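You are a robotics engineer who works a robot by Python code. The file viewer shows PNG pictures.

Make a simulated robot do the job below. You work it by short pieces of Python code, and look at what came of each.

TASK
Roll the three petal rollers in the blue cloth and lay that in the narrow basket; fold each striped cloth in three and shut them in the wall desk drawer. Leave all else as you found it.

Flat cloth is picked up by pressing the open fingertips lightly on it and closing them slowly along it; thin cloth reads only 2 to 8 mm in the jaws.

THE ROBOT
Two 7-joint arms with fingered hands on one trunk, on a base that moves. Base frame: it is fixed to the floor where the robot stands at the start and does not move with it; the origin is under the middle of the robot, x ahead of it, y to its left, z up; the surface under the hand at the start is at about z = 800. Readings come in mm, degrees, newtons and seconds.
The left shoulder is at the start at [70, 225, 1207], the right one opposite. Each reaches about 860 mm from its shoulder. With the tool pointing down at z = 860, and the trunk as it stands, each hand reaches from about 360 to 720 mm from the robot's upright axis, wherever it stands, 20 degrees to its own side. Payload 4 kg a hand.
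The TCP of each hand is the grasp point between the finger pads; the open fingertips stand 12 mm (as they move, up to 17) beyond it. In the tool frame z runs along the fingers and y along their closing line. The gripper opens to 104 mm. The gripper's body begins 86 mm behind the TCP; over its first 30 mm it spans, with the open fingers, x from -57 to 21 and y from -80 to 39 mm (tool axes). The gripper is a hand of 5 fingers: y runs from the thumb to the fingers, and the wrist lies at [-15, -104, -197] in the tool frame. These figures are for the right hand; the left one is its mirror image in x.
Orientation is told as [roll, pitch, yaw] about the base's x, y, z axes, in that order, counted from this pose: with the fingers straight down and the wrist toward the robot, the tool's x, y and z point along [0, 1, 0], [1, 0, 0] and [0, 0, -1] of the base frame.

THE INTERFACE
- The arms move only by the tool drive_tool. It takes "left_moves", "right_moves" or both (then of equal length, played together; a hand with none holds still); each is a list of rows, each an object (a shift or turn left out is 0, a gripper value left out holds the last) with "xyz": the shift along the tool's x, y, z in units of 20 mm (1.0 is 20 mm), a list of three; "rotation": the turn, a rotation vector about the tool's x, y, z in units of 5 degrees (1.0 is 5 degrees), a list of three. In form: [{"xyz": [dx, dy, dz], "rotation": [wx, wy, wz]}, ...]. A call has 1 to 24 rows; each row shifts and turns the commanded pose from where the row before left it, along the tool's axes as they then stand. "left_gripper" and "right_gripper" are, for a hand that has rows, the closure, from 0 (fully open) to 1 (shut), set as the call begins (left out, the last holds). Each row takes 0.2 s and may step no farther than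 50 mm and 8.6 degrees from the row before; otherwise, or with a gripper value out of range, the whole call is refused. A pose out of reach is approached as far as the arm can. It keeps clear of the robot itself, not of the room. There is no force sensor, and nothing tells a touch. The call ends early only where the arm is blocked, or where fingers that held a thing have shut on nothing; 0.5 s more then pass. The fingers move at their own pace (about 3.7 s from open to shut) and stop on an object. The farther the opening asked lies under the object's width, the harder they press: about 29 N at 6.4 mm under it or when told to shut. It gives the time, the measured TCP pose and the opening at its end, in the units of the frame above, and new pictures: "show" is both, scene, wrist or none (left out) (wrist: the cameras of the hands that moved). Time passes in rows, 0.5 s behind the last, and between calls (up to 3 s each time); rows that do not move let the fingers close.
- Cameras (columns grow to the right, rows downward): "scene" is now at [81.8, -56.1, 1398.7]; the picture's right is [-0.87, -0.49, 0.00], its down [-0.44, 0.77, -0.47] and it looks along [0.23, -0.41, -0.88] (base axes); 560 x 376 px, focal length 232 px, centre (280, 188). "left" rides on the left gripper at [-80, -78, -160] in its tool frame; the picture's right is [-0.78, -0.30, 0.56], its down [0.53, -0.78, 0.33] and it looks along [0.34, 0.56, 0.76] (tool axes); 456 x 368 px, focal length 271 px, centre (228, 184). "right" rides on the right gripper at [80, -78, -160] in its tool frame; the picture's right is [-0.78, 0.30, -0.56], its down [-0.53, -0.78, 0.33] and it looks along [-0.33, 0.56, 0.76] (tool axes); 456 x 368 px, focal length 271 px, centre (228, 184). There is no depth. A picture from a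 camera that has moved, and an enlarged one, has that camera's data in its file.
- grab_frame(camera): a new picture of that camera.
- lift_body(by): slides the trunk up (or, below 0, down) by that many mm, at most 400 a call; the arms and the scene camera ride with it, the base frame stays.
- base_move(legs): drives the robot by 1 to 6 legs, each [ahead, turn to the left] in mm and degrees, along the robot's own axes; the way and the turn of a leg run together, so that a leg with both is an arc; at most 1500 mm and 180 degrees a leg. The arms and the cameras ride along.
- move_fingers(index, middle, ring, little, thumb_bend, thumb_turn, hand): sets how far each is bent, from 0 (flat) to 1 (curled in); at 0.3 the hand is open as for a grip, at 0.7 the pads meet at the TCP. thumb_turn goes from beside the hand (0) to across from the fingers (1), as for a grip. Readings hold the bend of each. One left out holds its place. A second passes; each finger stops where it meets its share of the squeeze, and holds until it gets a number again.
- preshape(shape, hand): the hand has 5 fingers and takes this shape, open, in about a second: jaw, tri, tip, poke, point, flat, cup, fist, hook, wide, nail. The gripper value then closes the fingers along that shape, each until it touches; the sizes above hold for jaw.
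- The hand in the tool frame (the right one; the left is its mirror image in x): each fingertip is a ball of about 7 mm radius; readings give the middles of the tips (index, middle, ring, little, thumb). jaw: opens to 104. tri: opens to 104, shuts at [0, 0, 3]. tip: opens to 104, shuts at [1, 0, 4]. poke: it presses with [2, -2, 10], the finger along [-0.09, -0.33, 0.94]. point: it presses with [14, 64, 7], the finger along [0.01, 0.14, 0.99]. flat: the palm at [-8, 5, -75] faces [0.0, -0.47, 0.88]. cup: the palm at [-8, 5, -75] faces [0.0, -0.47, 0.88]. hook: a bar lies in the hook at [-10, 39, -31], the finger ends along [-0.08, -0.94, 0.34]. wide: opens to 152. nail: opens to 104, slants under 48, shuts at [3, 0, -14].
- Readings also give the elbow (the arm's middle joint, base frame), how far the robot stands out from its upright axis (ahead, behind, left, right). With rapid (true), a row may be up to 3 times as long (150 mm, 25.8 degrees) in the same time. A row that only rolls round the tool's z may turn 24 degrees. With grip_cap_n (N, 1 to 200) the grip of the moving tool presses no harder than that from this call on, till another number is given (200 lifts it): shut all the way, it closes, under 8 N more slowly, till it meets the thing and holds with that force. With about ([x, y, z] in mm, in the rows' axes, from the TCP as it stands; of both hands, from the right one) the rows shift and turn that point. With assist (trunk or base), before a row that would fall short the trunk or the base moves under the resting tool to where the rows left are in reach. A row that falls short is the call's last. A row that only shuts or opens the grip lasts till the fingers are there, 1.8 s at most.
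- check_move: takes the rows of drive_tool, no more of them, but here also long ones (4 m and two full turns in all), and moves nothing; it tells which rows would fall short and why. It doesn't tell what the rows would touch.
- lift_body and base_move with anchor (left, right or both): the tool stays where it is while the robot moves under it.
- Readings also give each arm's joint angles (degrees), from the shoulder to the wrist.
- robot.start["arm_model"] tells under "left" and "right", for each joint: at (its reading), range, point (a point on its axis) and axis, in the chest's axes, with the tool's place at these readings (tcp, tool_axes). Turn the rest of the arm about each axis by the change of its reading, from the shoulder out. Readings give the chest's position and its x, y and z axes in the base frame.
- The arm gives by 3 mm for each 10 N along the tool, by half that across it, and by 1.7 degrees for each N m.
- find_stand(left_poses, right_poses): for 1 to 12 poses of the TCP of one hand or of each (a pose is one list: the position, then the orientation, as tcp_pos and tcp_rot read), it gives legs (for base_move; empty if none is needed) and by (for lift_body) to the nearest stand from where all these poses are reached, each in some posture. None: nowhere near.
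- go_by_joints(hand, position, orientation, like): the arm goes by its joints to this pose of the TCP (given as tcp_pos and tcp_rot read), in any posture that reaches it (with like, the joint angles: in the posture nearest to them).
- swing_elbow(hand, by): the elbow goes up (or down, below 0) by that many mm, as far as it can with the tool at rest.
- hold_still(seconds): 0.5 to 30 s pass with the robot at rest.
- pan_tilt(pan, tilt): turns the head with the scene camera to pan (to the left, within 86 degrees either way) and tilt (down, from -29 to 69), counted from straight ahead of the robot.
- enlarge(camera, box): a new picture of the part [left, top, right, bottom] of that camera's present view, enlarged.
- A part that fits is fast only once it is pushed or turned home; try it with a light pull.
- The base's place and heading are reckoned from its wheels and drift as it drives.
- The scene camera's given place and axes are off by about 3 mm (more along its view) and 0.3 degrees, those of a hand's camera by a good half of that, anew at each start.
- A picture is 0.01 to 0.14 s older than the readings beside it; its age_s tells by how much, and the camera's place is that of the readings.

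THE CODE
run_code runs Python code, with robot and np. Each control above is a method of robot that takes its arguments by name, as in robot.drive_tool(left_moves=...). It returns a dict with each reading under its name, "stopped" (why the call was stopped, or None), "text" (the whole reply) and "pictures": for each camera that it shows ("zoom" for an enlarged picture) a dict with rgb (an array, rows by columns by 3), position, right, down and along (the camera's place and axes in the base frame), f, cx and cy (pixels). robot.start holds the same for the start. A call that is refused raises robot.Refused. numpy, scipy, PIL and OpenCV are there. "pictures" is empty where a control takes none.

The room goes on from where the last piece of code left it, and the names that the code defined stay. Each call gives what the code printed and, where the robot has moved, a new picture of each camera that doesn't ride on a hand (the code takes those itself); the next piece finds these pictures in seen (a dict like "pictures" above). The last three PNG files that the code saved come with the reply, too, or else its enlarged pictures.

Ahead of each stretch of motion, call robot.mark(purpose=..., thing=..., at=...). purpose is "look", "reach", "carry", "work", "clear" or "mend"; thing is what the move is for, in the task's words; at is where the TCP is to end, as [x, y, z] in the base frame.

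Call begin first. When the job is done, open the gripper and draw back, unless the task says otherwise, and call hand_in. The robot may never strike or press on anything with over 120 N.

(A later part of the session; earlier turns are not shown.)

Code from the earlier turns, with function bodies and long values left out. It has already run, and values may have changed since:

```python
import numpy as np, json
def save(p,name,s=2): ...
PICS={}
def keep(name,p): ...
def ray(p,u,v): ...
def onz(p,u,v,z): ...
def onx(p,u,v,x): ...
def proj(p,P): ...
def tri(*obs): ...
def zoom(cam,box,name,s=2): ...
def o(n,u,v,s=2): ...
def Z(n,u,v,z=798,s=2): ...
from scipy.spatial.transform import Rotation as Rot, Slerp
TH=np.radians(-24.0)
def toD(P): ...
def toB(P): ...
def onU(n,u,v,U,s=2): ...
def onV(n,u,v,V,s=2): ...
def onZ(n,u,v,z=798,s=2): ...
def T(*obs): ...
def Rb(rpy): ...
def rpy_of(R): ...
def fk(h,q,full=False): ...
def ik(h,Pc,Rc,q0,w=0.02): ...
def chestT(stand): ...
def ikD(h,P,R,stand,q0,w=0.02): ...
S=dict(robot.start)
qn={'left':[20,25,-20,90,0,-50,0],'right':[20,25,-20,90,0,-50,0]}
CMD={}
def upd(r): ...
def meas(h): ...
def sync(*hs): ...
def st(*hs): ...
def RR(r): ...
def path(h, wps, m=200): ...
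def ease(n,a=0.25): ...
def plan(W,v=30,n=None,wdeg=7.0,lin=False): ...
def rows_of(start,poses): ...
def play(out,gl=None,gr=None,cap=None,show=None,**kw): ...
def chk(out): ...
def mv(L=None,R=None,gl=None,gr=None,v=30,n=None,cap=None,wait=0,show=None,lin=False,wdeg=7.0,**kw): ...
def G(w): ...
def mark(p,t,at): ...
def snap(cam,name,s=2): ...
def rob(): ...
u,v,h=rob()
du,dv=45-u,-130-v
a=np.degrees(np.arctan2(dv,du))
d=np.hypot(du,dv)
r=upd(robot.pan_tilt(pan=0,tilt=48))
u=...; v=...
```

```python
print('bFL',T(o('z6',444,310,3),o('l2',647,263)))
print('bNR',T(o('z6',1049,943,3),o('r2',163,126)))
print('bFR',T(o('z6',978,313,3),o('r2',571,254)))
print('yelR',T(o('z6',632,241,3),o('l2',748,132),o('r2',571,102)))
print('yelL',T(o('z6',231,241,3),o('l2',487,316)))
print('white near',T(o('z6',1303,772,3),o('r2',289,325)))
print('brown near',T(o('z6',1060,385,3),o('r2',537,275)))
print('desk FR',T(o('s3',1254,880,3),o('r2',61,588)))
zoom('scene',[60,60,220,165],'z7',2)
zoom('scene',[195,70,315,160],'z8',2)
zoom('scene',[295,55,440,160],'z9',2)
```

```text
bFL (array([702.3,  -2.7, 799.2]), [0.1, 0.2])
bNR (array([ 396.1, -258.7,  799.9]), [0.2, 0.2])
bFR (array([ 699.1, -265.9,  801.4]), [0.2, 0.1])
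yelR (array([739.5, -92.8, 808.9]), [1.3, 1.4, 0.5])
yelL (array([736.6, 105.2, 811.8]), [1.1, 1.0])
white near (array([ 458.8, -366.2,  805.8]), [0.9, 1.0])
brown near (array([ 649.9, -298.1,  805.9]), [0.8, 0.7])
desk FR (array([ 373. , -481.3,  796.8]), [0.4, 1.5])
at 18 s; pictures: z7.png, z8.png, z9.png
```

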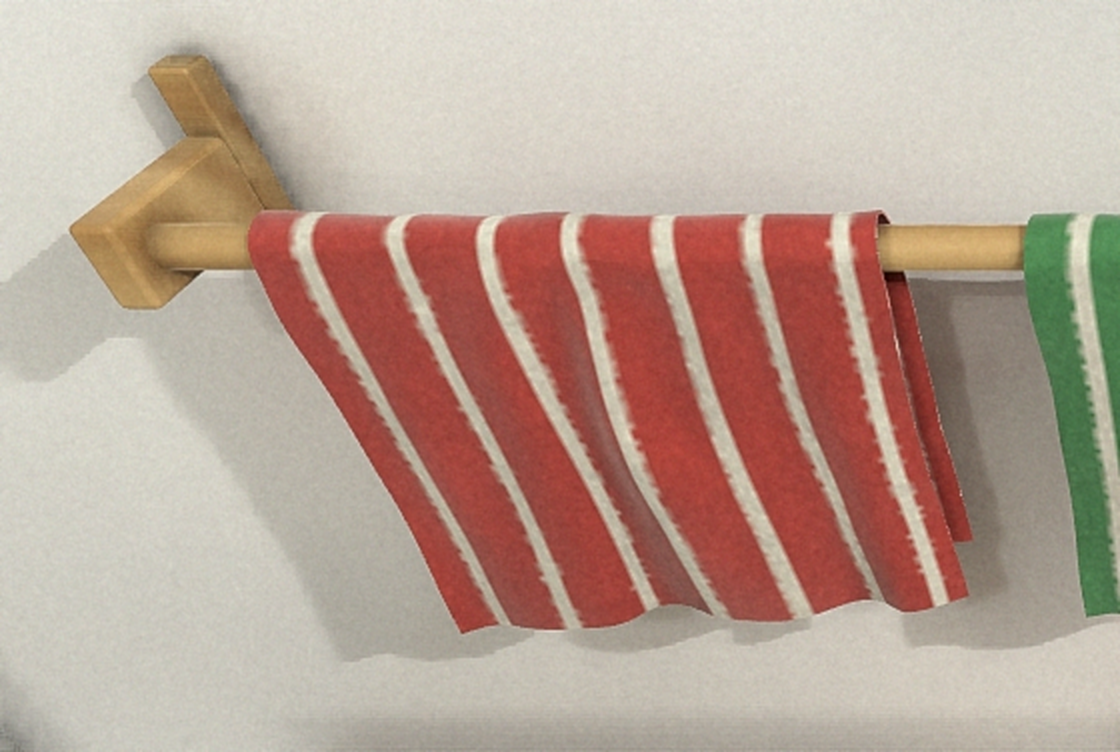

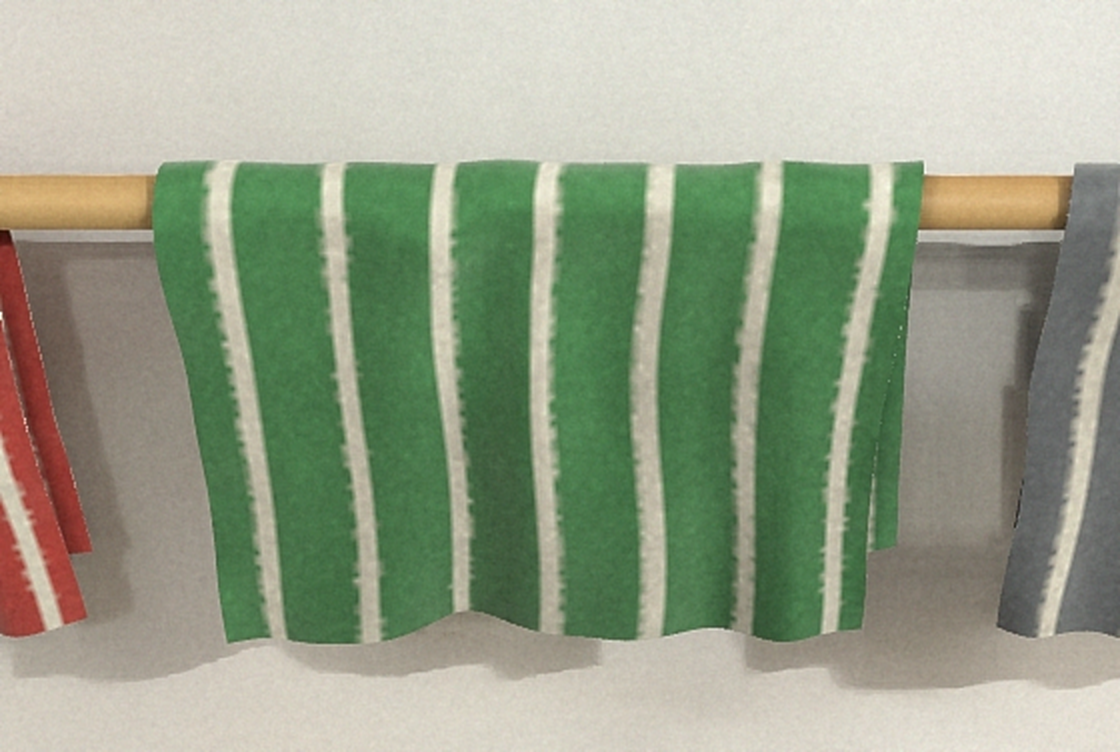

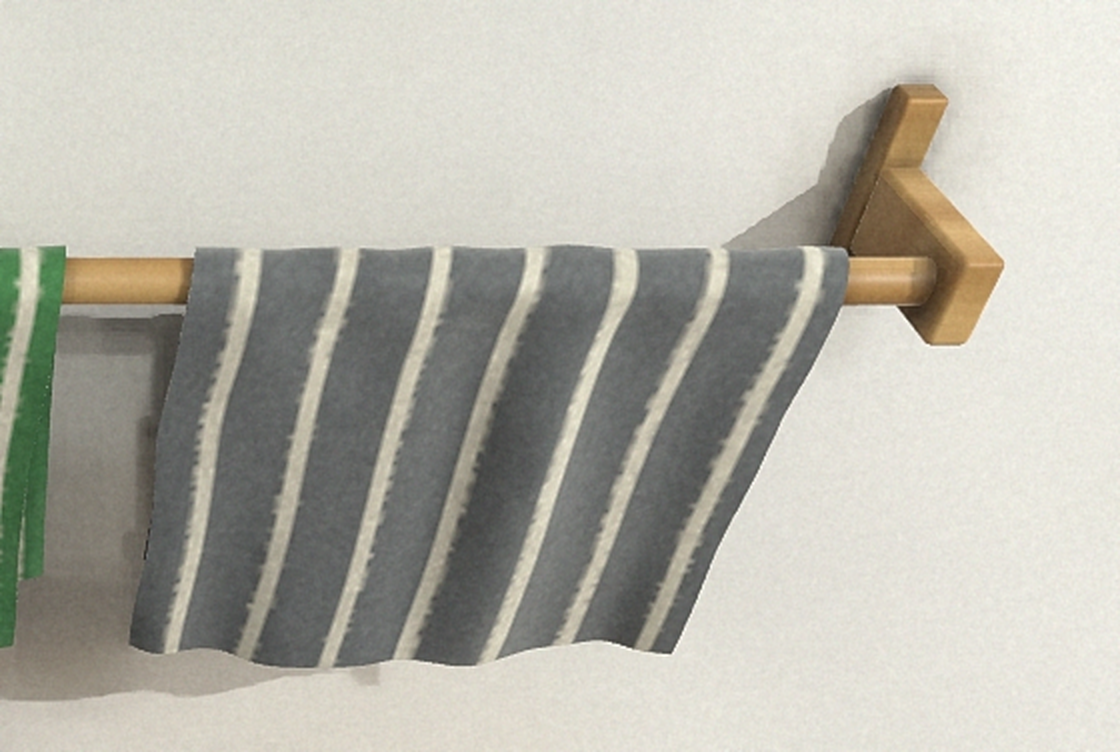

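```python
def Ry(a): return Rot.from_euler('y',a,degrees=True).as_matrix()
def Rz(a): return Rot.from_euler('z',a,degrees=True).as_matrix()
def Rx(a): return Rot.from_euler('x',a,degrees=True).as_matrix()
def stand():
    c=toD(S['chest position']); return (c[0],c[1],rob()[2],c[2])
def tips(h):
    P,R=meas(h); return np.array([P+R@np.array(t) for t in S[h+'_fingertips']])
Rbr=Ry(-8)@Rb([0,0,90]); Rye=Rb([0,-8,0])
for h,P,R in [('right',(680,-298,816),Rbr),('right',(498,-78,818),Rz(-90)@Rbr),('right',(540,-365,816),Rb([0,0,90])),('right',(463,-124,816),Rb([0,0,0])),('left',(738,4,818),Rye),('left',(538,-133,818),Rye)]:
    print(h,P,*ikD(h,P,R,stand(),qn[h]))
out=plan({'left':[((680,20,868),Rye),((728,4,846),Rye)],'right':[((620,-330,872),Rbr),((678,-298,846),Rbr)]},v=28)
c=chk(out); print(len(out['left']),c['text'])
if 'would fall short' not in c['text']:
    mark('reach','yellow and brown petal rollers',(738,4,818))
    r=play(out,gl=G(52),gr=G(44),show='wrist'); st()
    print(S['left_fingertips'],S['right_fingertips'])
    snap('left','l3');snap('right','r3');
```

```text
right (680, -298, 816) [ 44.1  12.5 -13.9  56.4  55.  -87.5 -86.2] 0.0 0.0 [ 358.5 -420.9  987.7] [ 667.4 -402.4 1013.5]
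right (498, -78, 818) [  9.2 -14.2 -42.8 100.  -33.7 -91.3  32.7] 0.0 0.0 [ 184.1 -261.1  895.9] [ 393.6  -65.4 1015.5]
right (540, -365, 816) [ 23.8  29.6 -12.9  87.5  69.8 -95.8 -72.7] 0.0 0.0 [ 254.4 -513.8  949.5] [ 555.  -469.4 1013.3]
right (463, -124, 816) [ -1.8  -8.4 -37.1 115.5 -28.1 -86.8  28.6] 0.0 0.0 [ 124.8 -294.9  881.1] [ 358.6 -139.  1013.3]
left (738, 4, 818) [ 33.4   3.2 -19.1  73.4  -0.8 -61.4  19.6] 0.0 0.0 [314.9 107.3 941.1] [607.1  19.  998.8]
left (538, -133, 818) [  4.8  -8.8 -33.1 106.6 -27.5 -75.9  29. ] 0.0 0.0 [161.5  33.8 884.1] [ 407.1 -118.   998.8]
12 every row is in reach
left fingertips at the last pose, as now bent (base frame): [[717.0, -321.0, 851.0], [725.0, -306.0, 850.0], [732.0, -291.0, 854.0], [733.0, -275.0, 873.0], [613.0, -269.0, 836.0]]
right fingertips at the last pose, as now bent (base frame): [[517.0, -492.0, 842.0], [532.0, -498.0, 843.0], [547.0, -505.0, 850.0], [558.0, -512.0, 871.0], [474.0, -602.0, 844.0]]
left P [727.9   3.6 845.9] rpy [ 0.1 -8.   0.1] err [-0.1 -0.4 -0.1] w 51.0 q [ 37.  12. -32.  80.   7. -66.  31.] elb [327.5 156.8 958. ]
right P [ 677.6 -297.4  845.7] rpy [-7.9  0.1 89.9] err [-0.4  0.6 -0.3] w 43.2 q [ 47.  19. -26.  61.  67. -85. -79.] elb [ 362.  -456.2 1006. ]
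t 20.6 stopped None chest [  48.5 -130.5 1206.4]
[[-6.1, 32.5, 3.7], [11.8, 32.5, 4.0], [27.1, 33.2, 0.3], [41.4, 36.0, -11.6], [-0.5, -34.5, 3.0]] [[5.6, 29.6, 4.1], [-10.8, 28.9, 3.8], [-27.6, 30.1, 0.4], [-43.3, 30.8, -11.5], [0.3, -28.9, 3.0]]
at 21 s; pictures: scene, l3.png, r3.png
```

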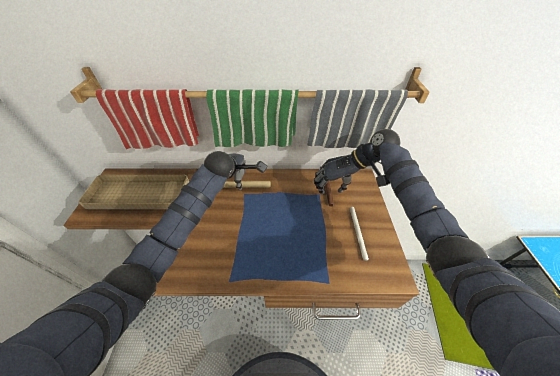

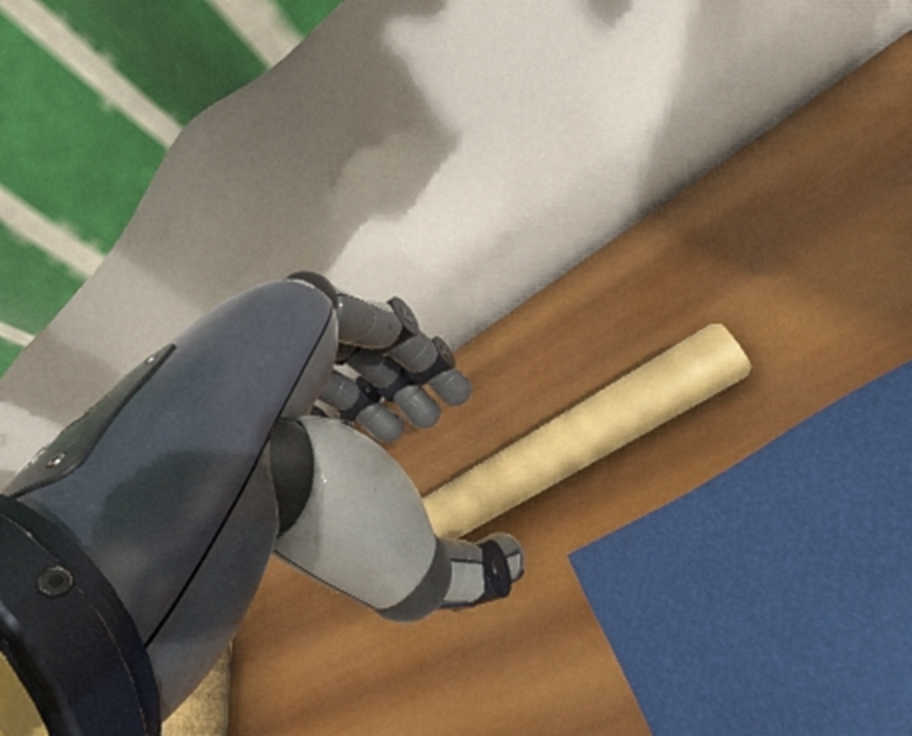

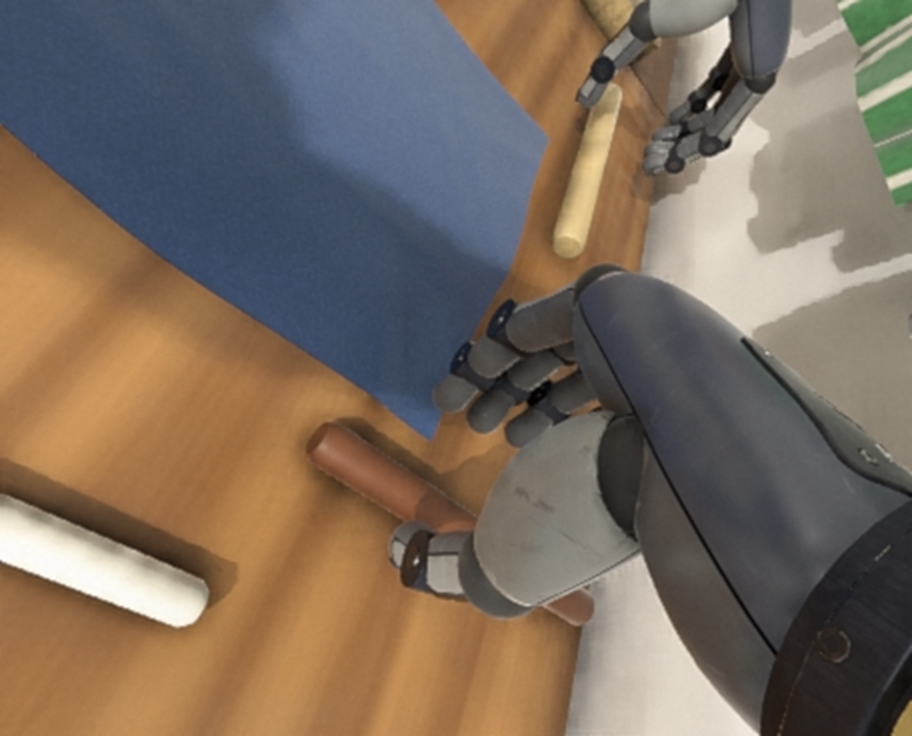

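```python
print('yel end',T(o('l3',735,347),o('r3',569,246),o('z6',632,241,3)), onZ('l3',735,347,810),onZ('l3',445,513,810))
print('brown',onZ('r3',318,440,807.5),onZ('r3',585,612,807.5),onZ('r3',400,487,807.5))
print('white',onZ('r3',200,604,806),onZ('r3',0,528,806))
print('bFL',T(o('l3',569,554),o('r3',548,134),o('z6',444,310,3)),'bFR',T(o('r3',432,441),o('z6',978,313,3)))
```

```text
yel end (array([737.6, -93.8, 811. ]), [1.5, 0.4, 0.7]) [738.3 -93.  810. ] [738.8  39.  810. ]
brown [ 645.3 -298.3  807.5] [ 816.6 -298.4  807.5] [ 686.3 -296.2  807.5]
white [ 636.2 -362.5  806. ] [ 579.9 -364.4  806. ]
bFL (array([700. ,  -3.9, 801.8]), [3.8, 1.8, 0.6]) bFR (array([ 697.9, -266. ,  801.7]), [1.1, 0.7])
at 21 s; pictures: none, as the robot has not moved
```

```python
mark('reach','yellow and brown petal rollers',(738,4,816))
mv(L=[((736,4,830),),((738,4,816),)],R=[((680,-298,828),),((680,-298,813.8),)],gl=G(39),gr=G(32),n=5)
mv(L=[(CMD['left'][0],)],R=[(CMD['right'][0],)],gl=1,gr=1,n=1,cap=15); st()
print(tips('left'),tips('right'))
snap('left','l4');snap('right','r4');
```

```text
left P [737.5   4.  815.4] rpy [ 0.1 -8.   0.1] err [-0.5  0.  -0.6] w 15.1 q [ 39.  13. -36.  73.   8. -60.  34.] elb [331.7 159.7 963. ]
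right P [ 680.1 -297.4  814. ] rpy [-8.   0.1 89.9] err [0.1 0.6 0.2] w 12.7 q [ 46.  18. -27.  56.  66. -82. -83.] elb [ 360.8 -449.1 1000. ]
t 24.5 stopped None chest [  48.5 -130.7 1205.7]
[[753.9  -1.6 813.7]
 [752.6  15.5 813.6]
 [750.1  31.6 816.7]
 [746.4  46.4 829.3]
 [721.8   2.9 810.4]] [[ 674.2 -283.2  808.8]
 [ 691.4 -284.   811.7]
 [ 706.8 -289.8  817.9]
 [ 720.8 -287.1  832.1]
 [ 679.3 -311.5  812.3]]
at 25 s; pictures: scene, l4.png, r4.png
```

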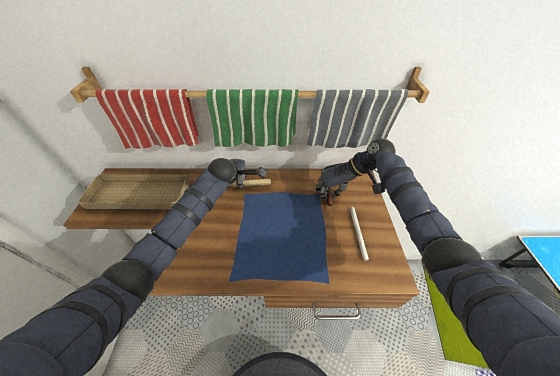

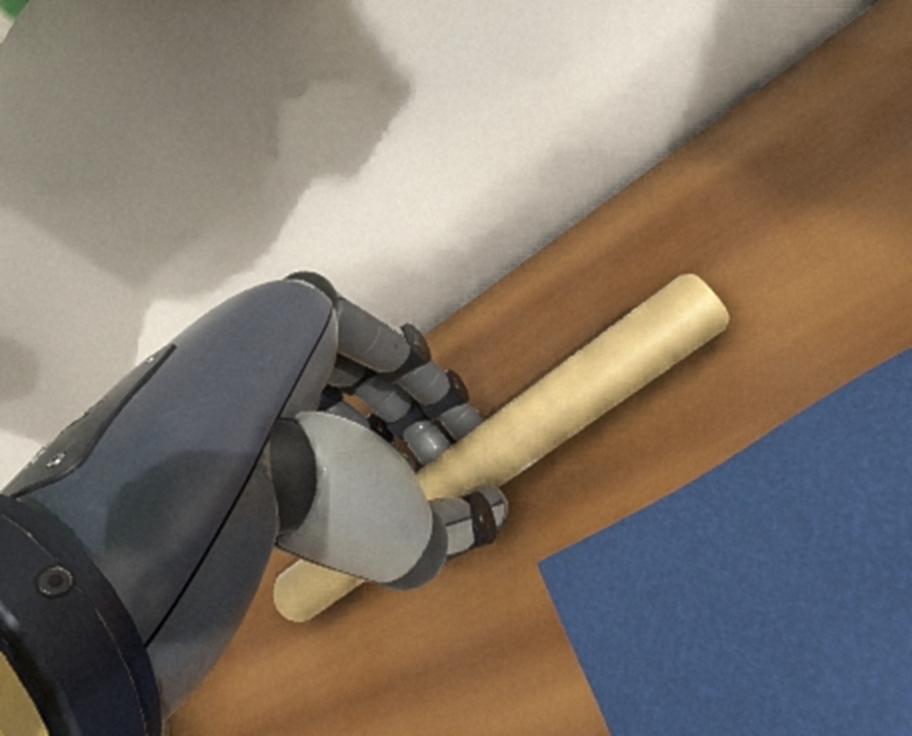

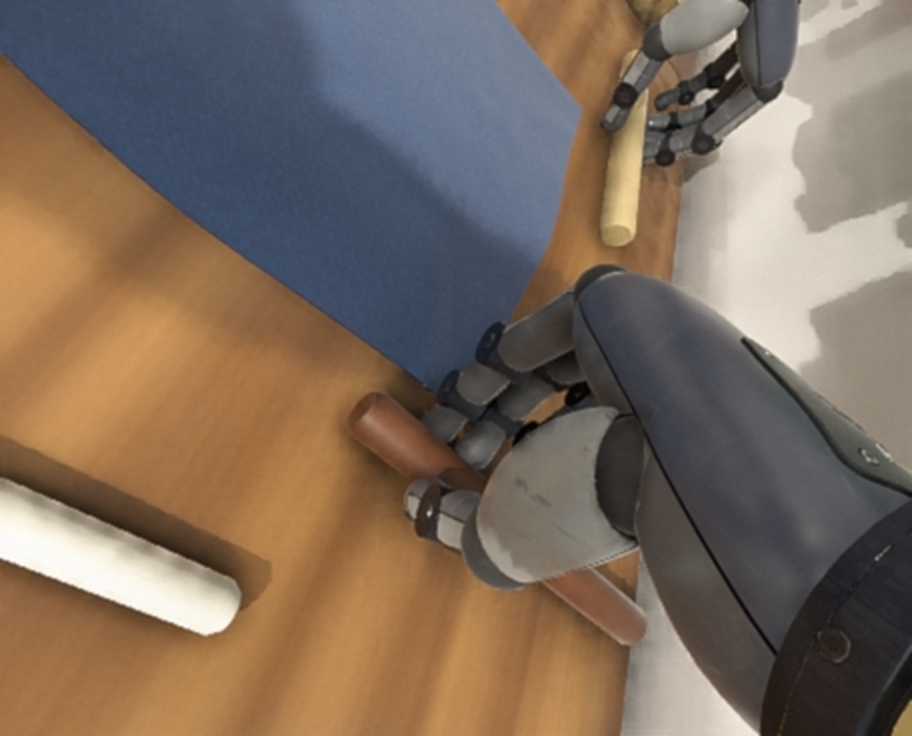

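```python
mark('carry','yellow petal roller',(538,-133,818))
mv(L=[((728,2,836),),((630,-70,850),),((540,-133,826),)],v=28); st('left')
snap('left','l5');snap('right','r5');zoom('scene',[190,150,410,310],'z10',2);
```

```text
left P [ 539.5 -132.7  826. ] rpy [ 0.1 -8.1  0.1] err [-0.5  0.3  0. ] w 15.4 q [ 22.   9. -53. 107. -13. -86.  53.] elb [251.6 130.6 906. ]
t 27.6 stopped None chest [  48.5 -130.8 1206.4]
at 28 s; pictures: scene, l5.png, r5.png, z10.png
```

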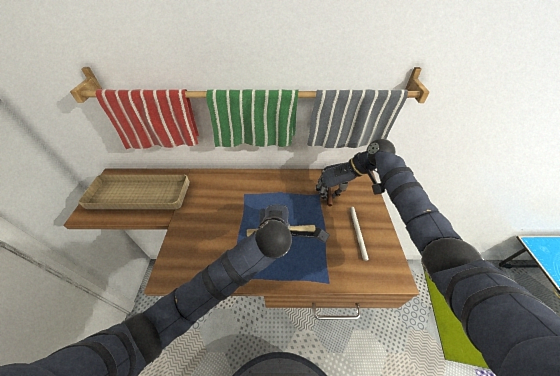

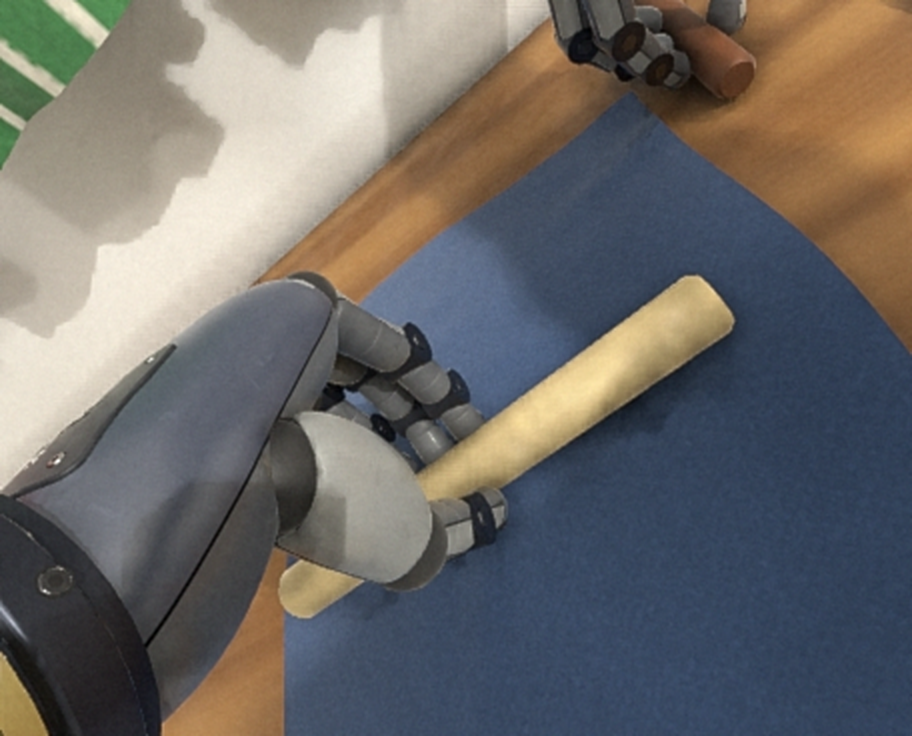

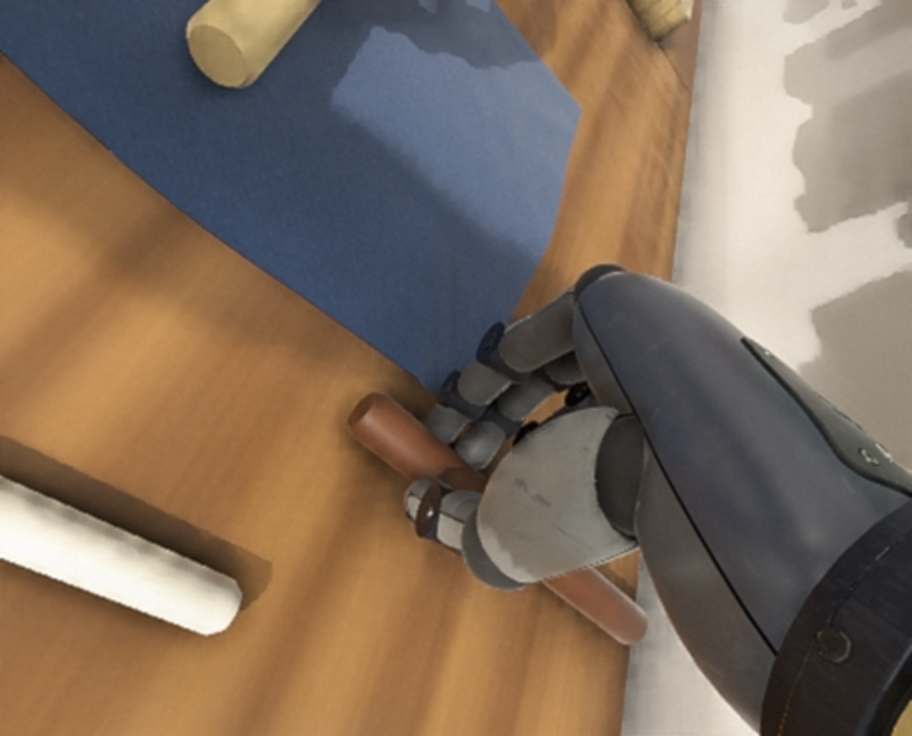

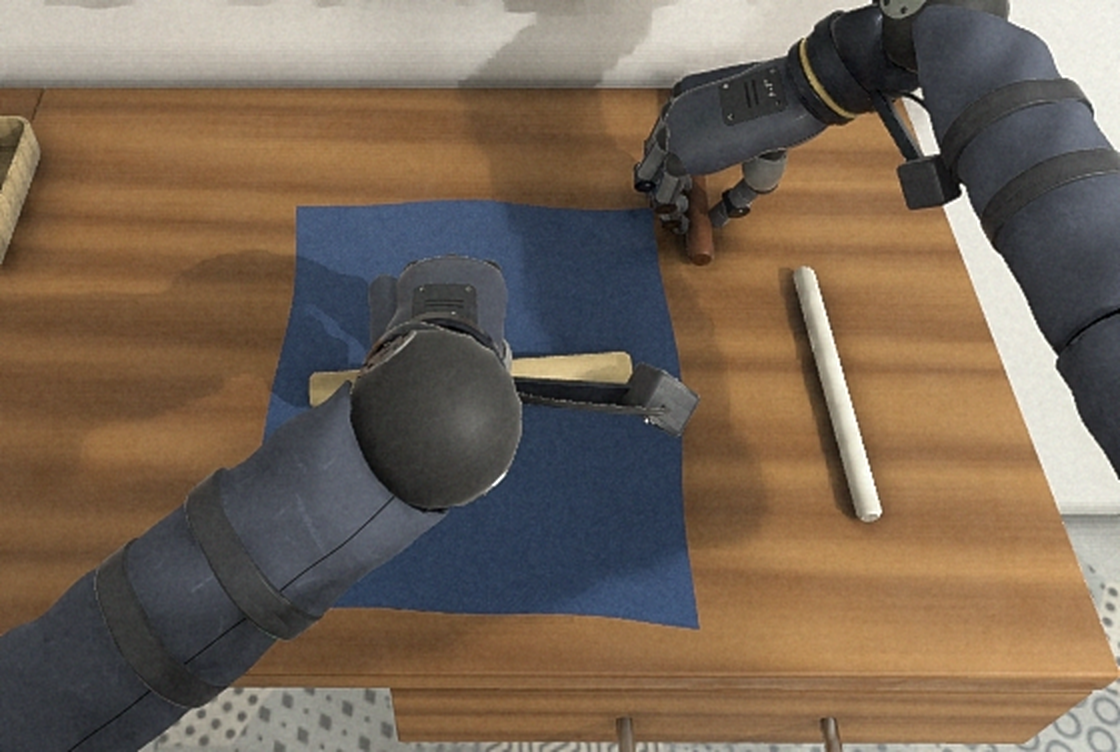

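```python
A=T(o('l5',714,298),o('r5',216,56),o('z10',630,367));B=T(o('l5',291,596),o('z10',310,389)); print(A,B)
d=A[0]-B[0]; print(d,np.linalg.norm(d),np.degrees(np.arctan2(d[2],-d[1])),np.degrees(np.arctan2(d[0],-d[1])))
```

```text
(array([ 547.8, -232.1,  823.7]), [3.0, 4.0, 1.3]) (array([536.4, -31.2, 817.9]), [0.2, 0.1])
[  11.5 -200.8    5.7] 201.25601644868138 1.6343884919315947 3.265210366430964
at 28 s; pictures: none, as the robot has not moved
```

```python
Rp=Rz(-3)@Rx(1.6)@Rye
mv(L=[((536,-132,818.3),Rp)],n=3)
mark('clear','yellow petal roller',(470,60,870))
mv(L=[(CMD['left'][0],)],gl=G(33),n=1); st('left')
snap('right','r6')
mv(L=[((535,-130,848),),((505,-40,875),),((470,60,872),Rb([0,0,0]))],v=30); st('left')
zoom('scene',[190,150,410,310],'z11',2); snap('right','r7');
```

```text
left P [ 535.1 -132.1  818.3] rpy [ 1.6 -8.  -3.2] err [-0.9 -0.1  0. ] w 31.1 q [ 22.  10. -54. 107. -12. -85.  51.] elb [249.7 137.4 906. ]
t 29.8 stopped None chest [  48.4 -130.7 1206.4]
left P [469.7  60.9 872. ] rpy [-0.  -0.2 -0.3] err [-0.3  0.9  0. ] w 31.3 q [ 10.  40. -30. 135.  15. -90.  46.] elb [179.8 296.8 953. ]
t 32.7 stopped None chest [  48.3 -130.6 1206.4]
at 33 s; pictures: scene, r6.png, z11.png, r7.png
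```

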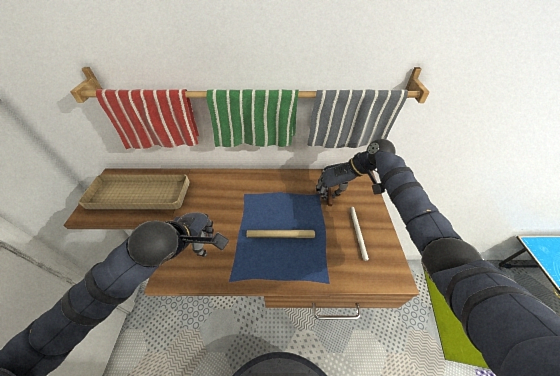

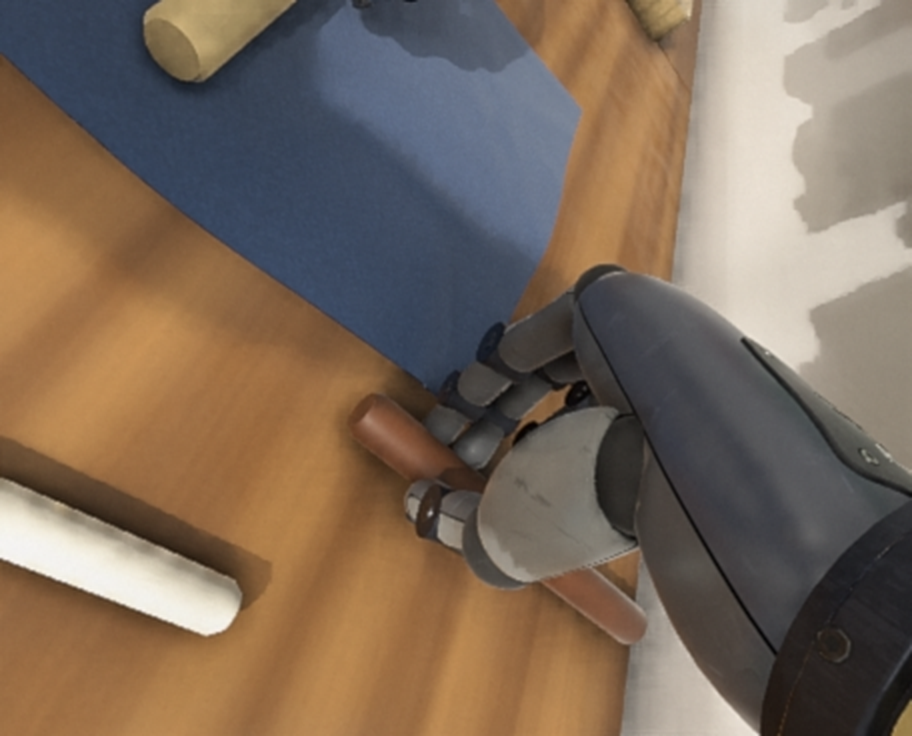

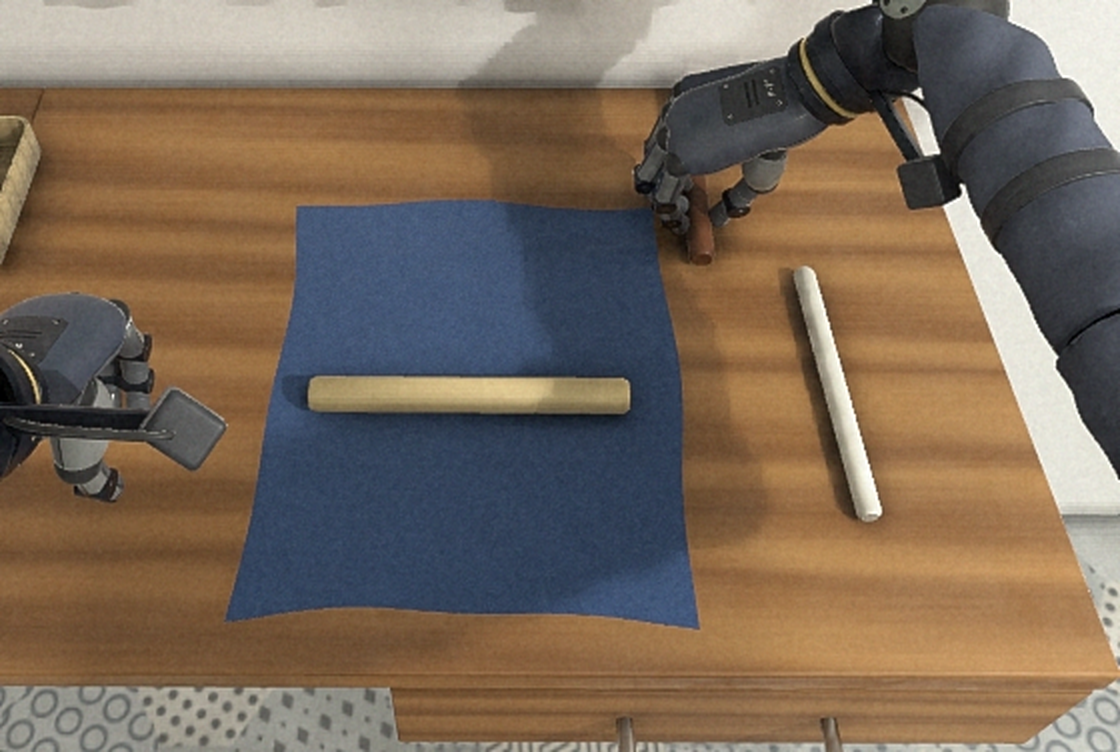

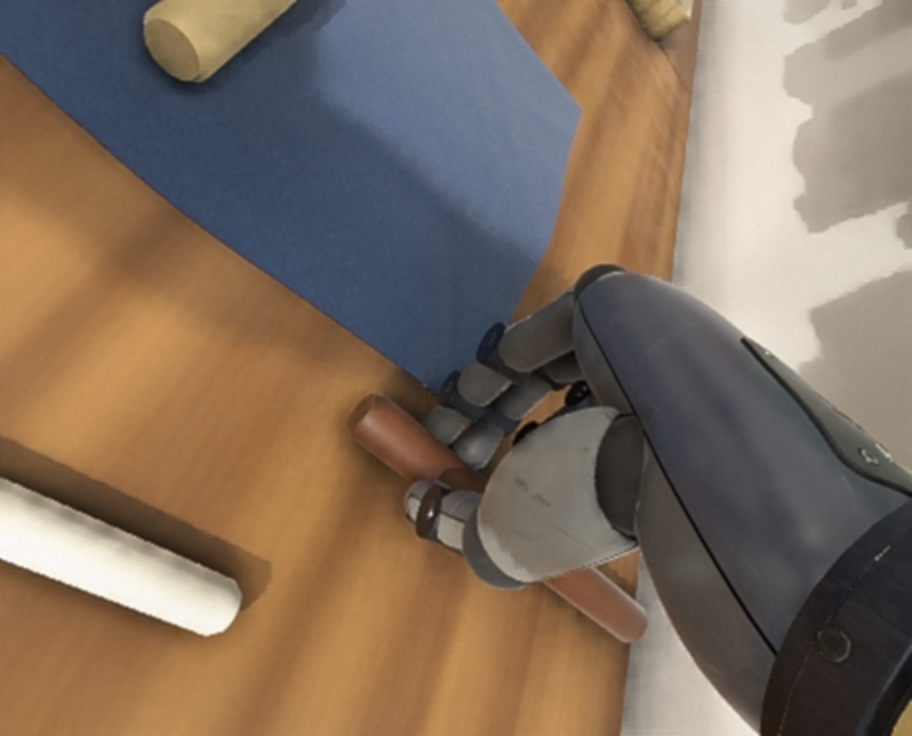

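```python
print(onZ('z11',310,394,813),onZ('z11',629,396,813))
mark('carry','brown petal roller',(497,-80,817))
Rbp=Rz(-90)@Rbr
mv(R=[((676,-298,832),Rbr),((640,-285,856),Rz(-10)@Rbr)],gr=1,cap=200,n=5); st('right')
snap('right','r8');snap('left','l8');
```

```text
[535.7 -30.7 813. ] [ 534.9 -231.7  813. ]
STOPPED stopped in row 5 (right hand): the held thing left the tool; the commanded pose is now the measured one
clock: 34.1
left_tcp_pos: [453.9, -135.8, 871.5]
left_tcp_rot: [0.0, -0.2, -24.3]
left_width: 31.3
left_shape: jaw
left_bend: [0.58, 0.57, 0.58, 0.57, 0.58, 1.0]
left_fingertips: [[-5.9, 23.0, 3.7], [10.9, 23.5, 4.2], [27.5, 23.9, 0.4], [43.0, 26.0, -12.5], [-1.4, -24.5, 3.5]]
left_joint angles: [10.1, 39.6, -30.5, 134.8, 15.1, -89.9, 46.2]
left_elbow: [285.0, 198.0, 953.0]
right_tcp_pos: [473.8, -524.5, 854.5]
right_tcp_rot: [-8.2, 0.2, 57.1]
right_width: 0.0
right_shape: jaw
right_bend: [0.7, 0.71, 0.71, 0.71, 0.7, 1.0]
right_fingertips: [[4.1, 5.8, 4.8], [-10.9, 3.4, 3.7], [-27.6, 4.0, 0.5]
right P [ 646.2 -286.4  854.5] rpy [-8.2  0.2 81.1] err [0. 0. 0.] w 0.0 q [ 39.  22. -25.  78.  63. -82. -63.] elb [ 327.6 -472.6  978. ]
t 34.1 stopped stopped in row 5 (right hand): the held thing left the tool; the commanded pose is now the measured one chest [  48.8 -130.5 1206.3]
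at 34 s; pictures: scene, r8.png, l8.png
```

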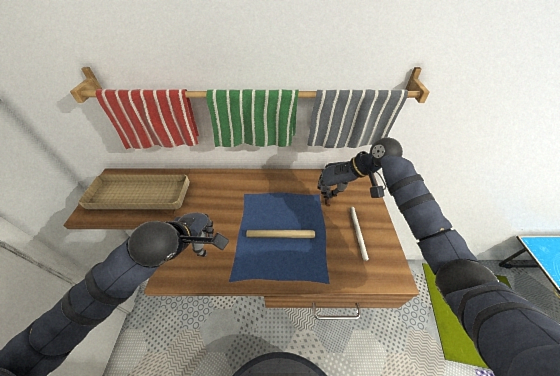

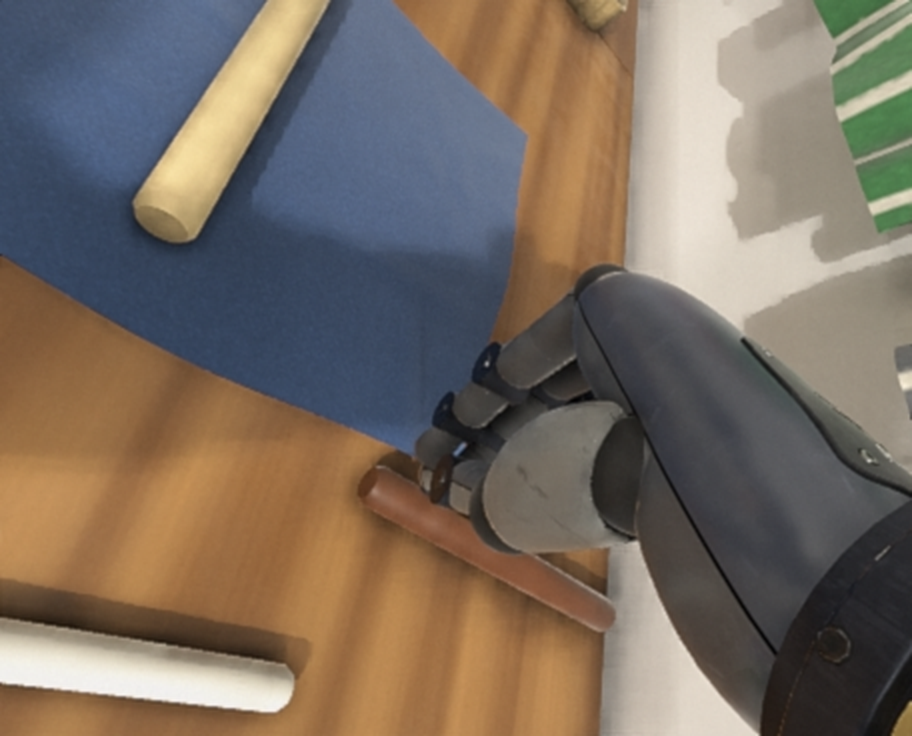

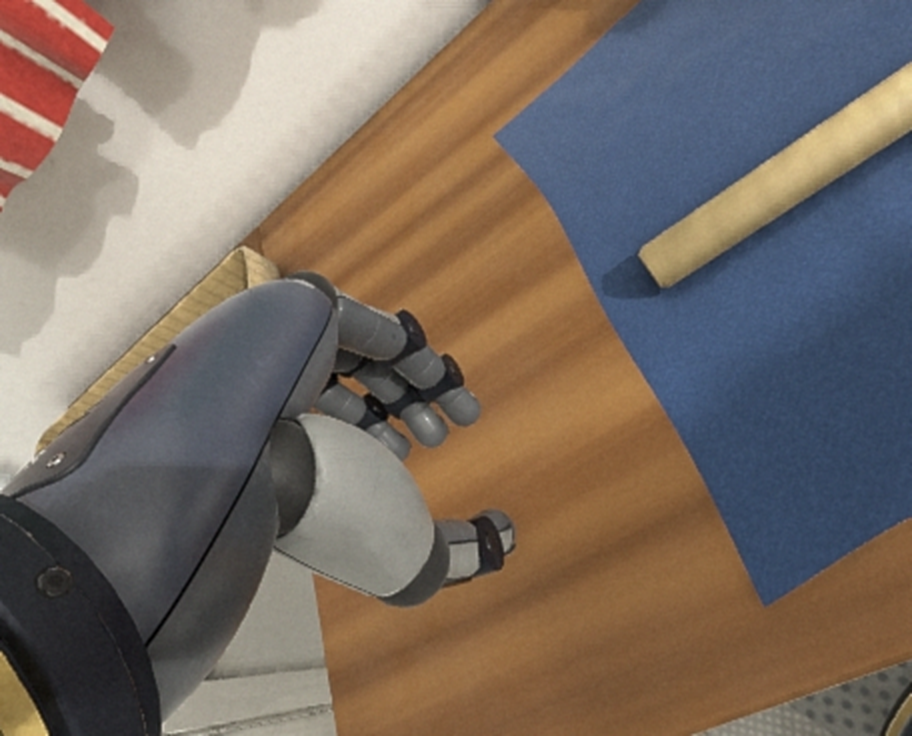

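```python
zoom('scene',[300,155,380,225],'z12',2)
print(onZ('r8',371,485,807.7),onZ('r8',608,616,807.7))
print('yellow',T(o('r8',165,224),o('z11',629,396)),T(o('l8',652,268),o('z11',310,394)))
print('bNL',T(o('l8',765,606),o('z11',225,622)),'bFL',T(o('l8',494,137),o('r8',528,135),o('z11',296,207)))
```

```text
[ 646.6 -287.8  807.7] [ 817.6 -304.7  807.7]
yellow (array([ 535.6, -231.8,  812.2]), [0.2, 0.1]) (array([535.2, -30.8, 813.9]), [0.1, 0.0])
bNL (array([401.6,   5.8, 792.2]), [0.5, 0.4]) bFL (array([701.1,  -2.3, 799.1]), [1.0, 0.4, 0.7])
at 34 s; pictures: z12.png
```

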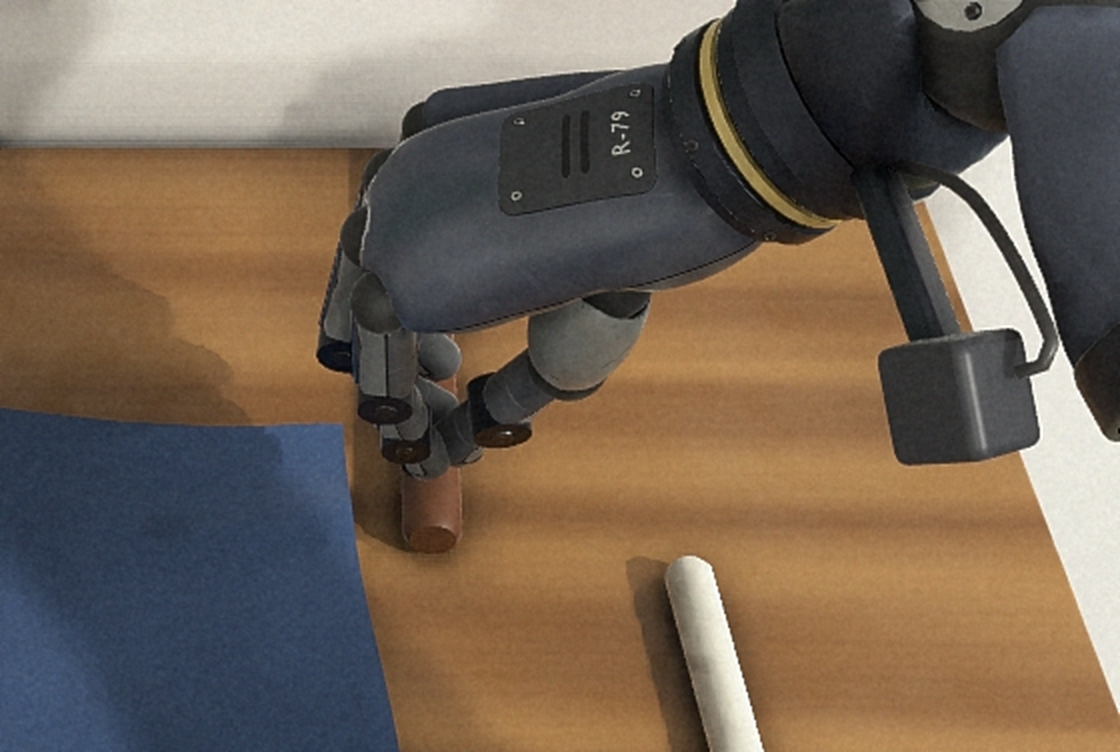

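```python
Rbr=Rz(-5.7)@Ry(-6.5)@Rb([0,0,90])
mark('mend','brown petal roller',(700,-293,810))
mv(R=[((690,-292,842),Rbr),((700,-293.4,826),Rbr)],gr=G(30),n=6)
mv(R=[((700,-293.4,810),Rbr)],n=3); st('right'); print(tips('right'))
mv(R=[(CMD['right'][0],)],gr=1,n=1,cap=15); st('right'); print(tips('right'))
snap('right','r9');snap('left','l9');
```

```text
right P [ 700.1 -293.1  812.4] rpy [-6.7 -0.3 84.3] err [0.1 0.3 2.4] w 28.6 q [ 49.  16. -26.  50.  65. -78. -80.] elb [ 373.5 -435.7 1011. ]
t 36.8 stopped None chest [  48.1 -130.5 1206.4]
[[ 696.9 -270.5  807.6]
 [ 715.  -272.5  809.8]
 [ 729.7 -274.2  815.4]
 [ 743.  -273.2  829.2]
 [ 697.9 -315.8  810.1]]
right P [ 699.4 -293.3  812.6] rpy [-6.7 -0.3 84.4] err [-0.6  0.1  2.6] w 9.7 q [ 49.  16. -26.  50.  65. -78. -80.] elb [ 373.5 -435.7 1011. ]
t 38.3 stopped None chest [  47.7 -130.5 1206.4]
[[ 696.  -279.8  807. ]
 [ 712.3 -282.4  810.9]
 [ 728.4 -287.1  815.5]
 [ 740.9 -289.9  829.3]
 [ 697.  -308.6  809.9]]
at 38 s; pictures: scene, r9.png, l9.png
```

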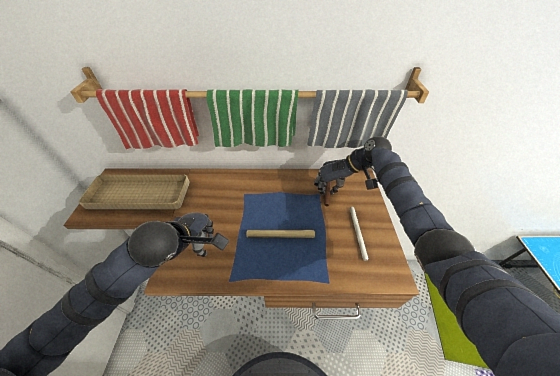

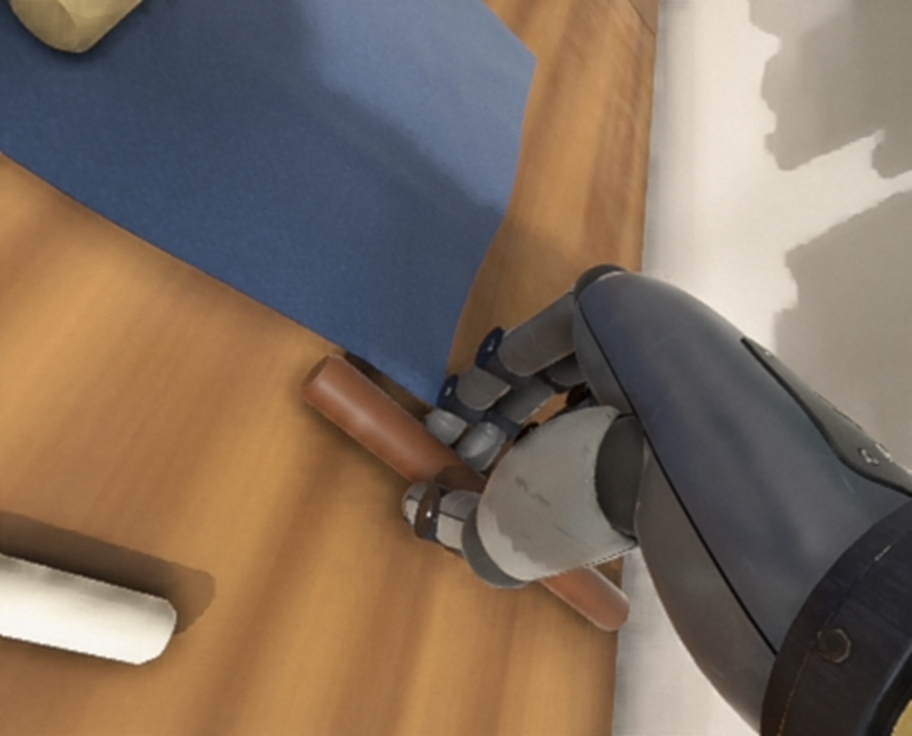

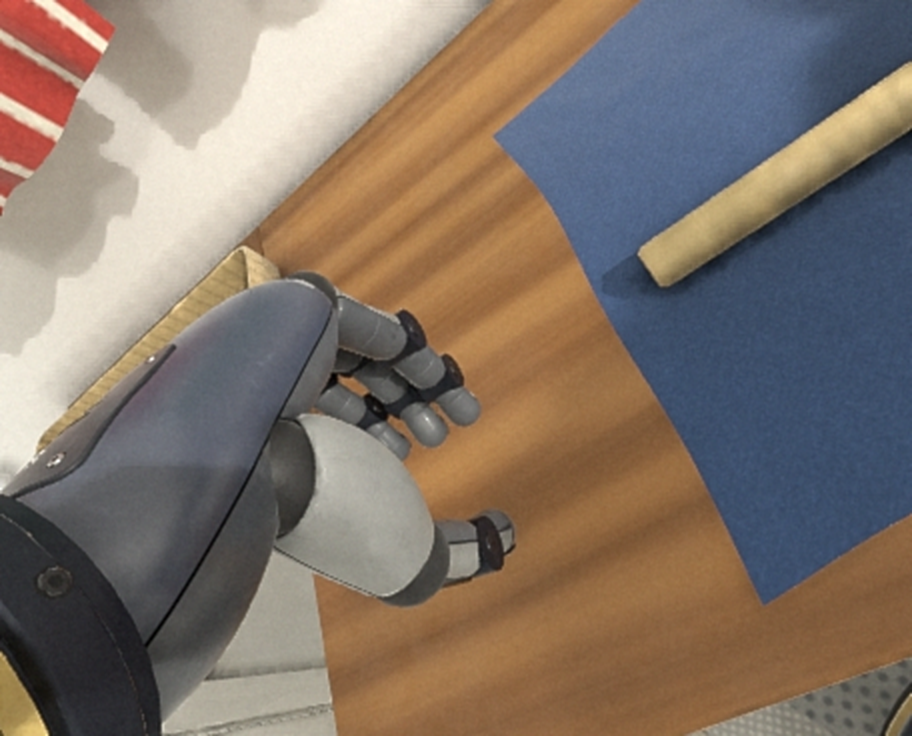

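```python
zoom('right',[140,130,290,260],'z13',2); zoom('scene',[305,170,355,215],'z14',2); print(S['right_bend'])
```

```text
[0.65, 0.66, 0.69, 0.7, 0.65, 1.0]
at 38 s; pictures: z13.png, z14.png
```

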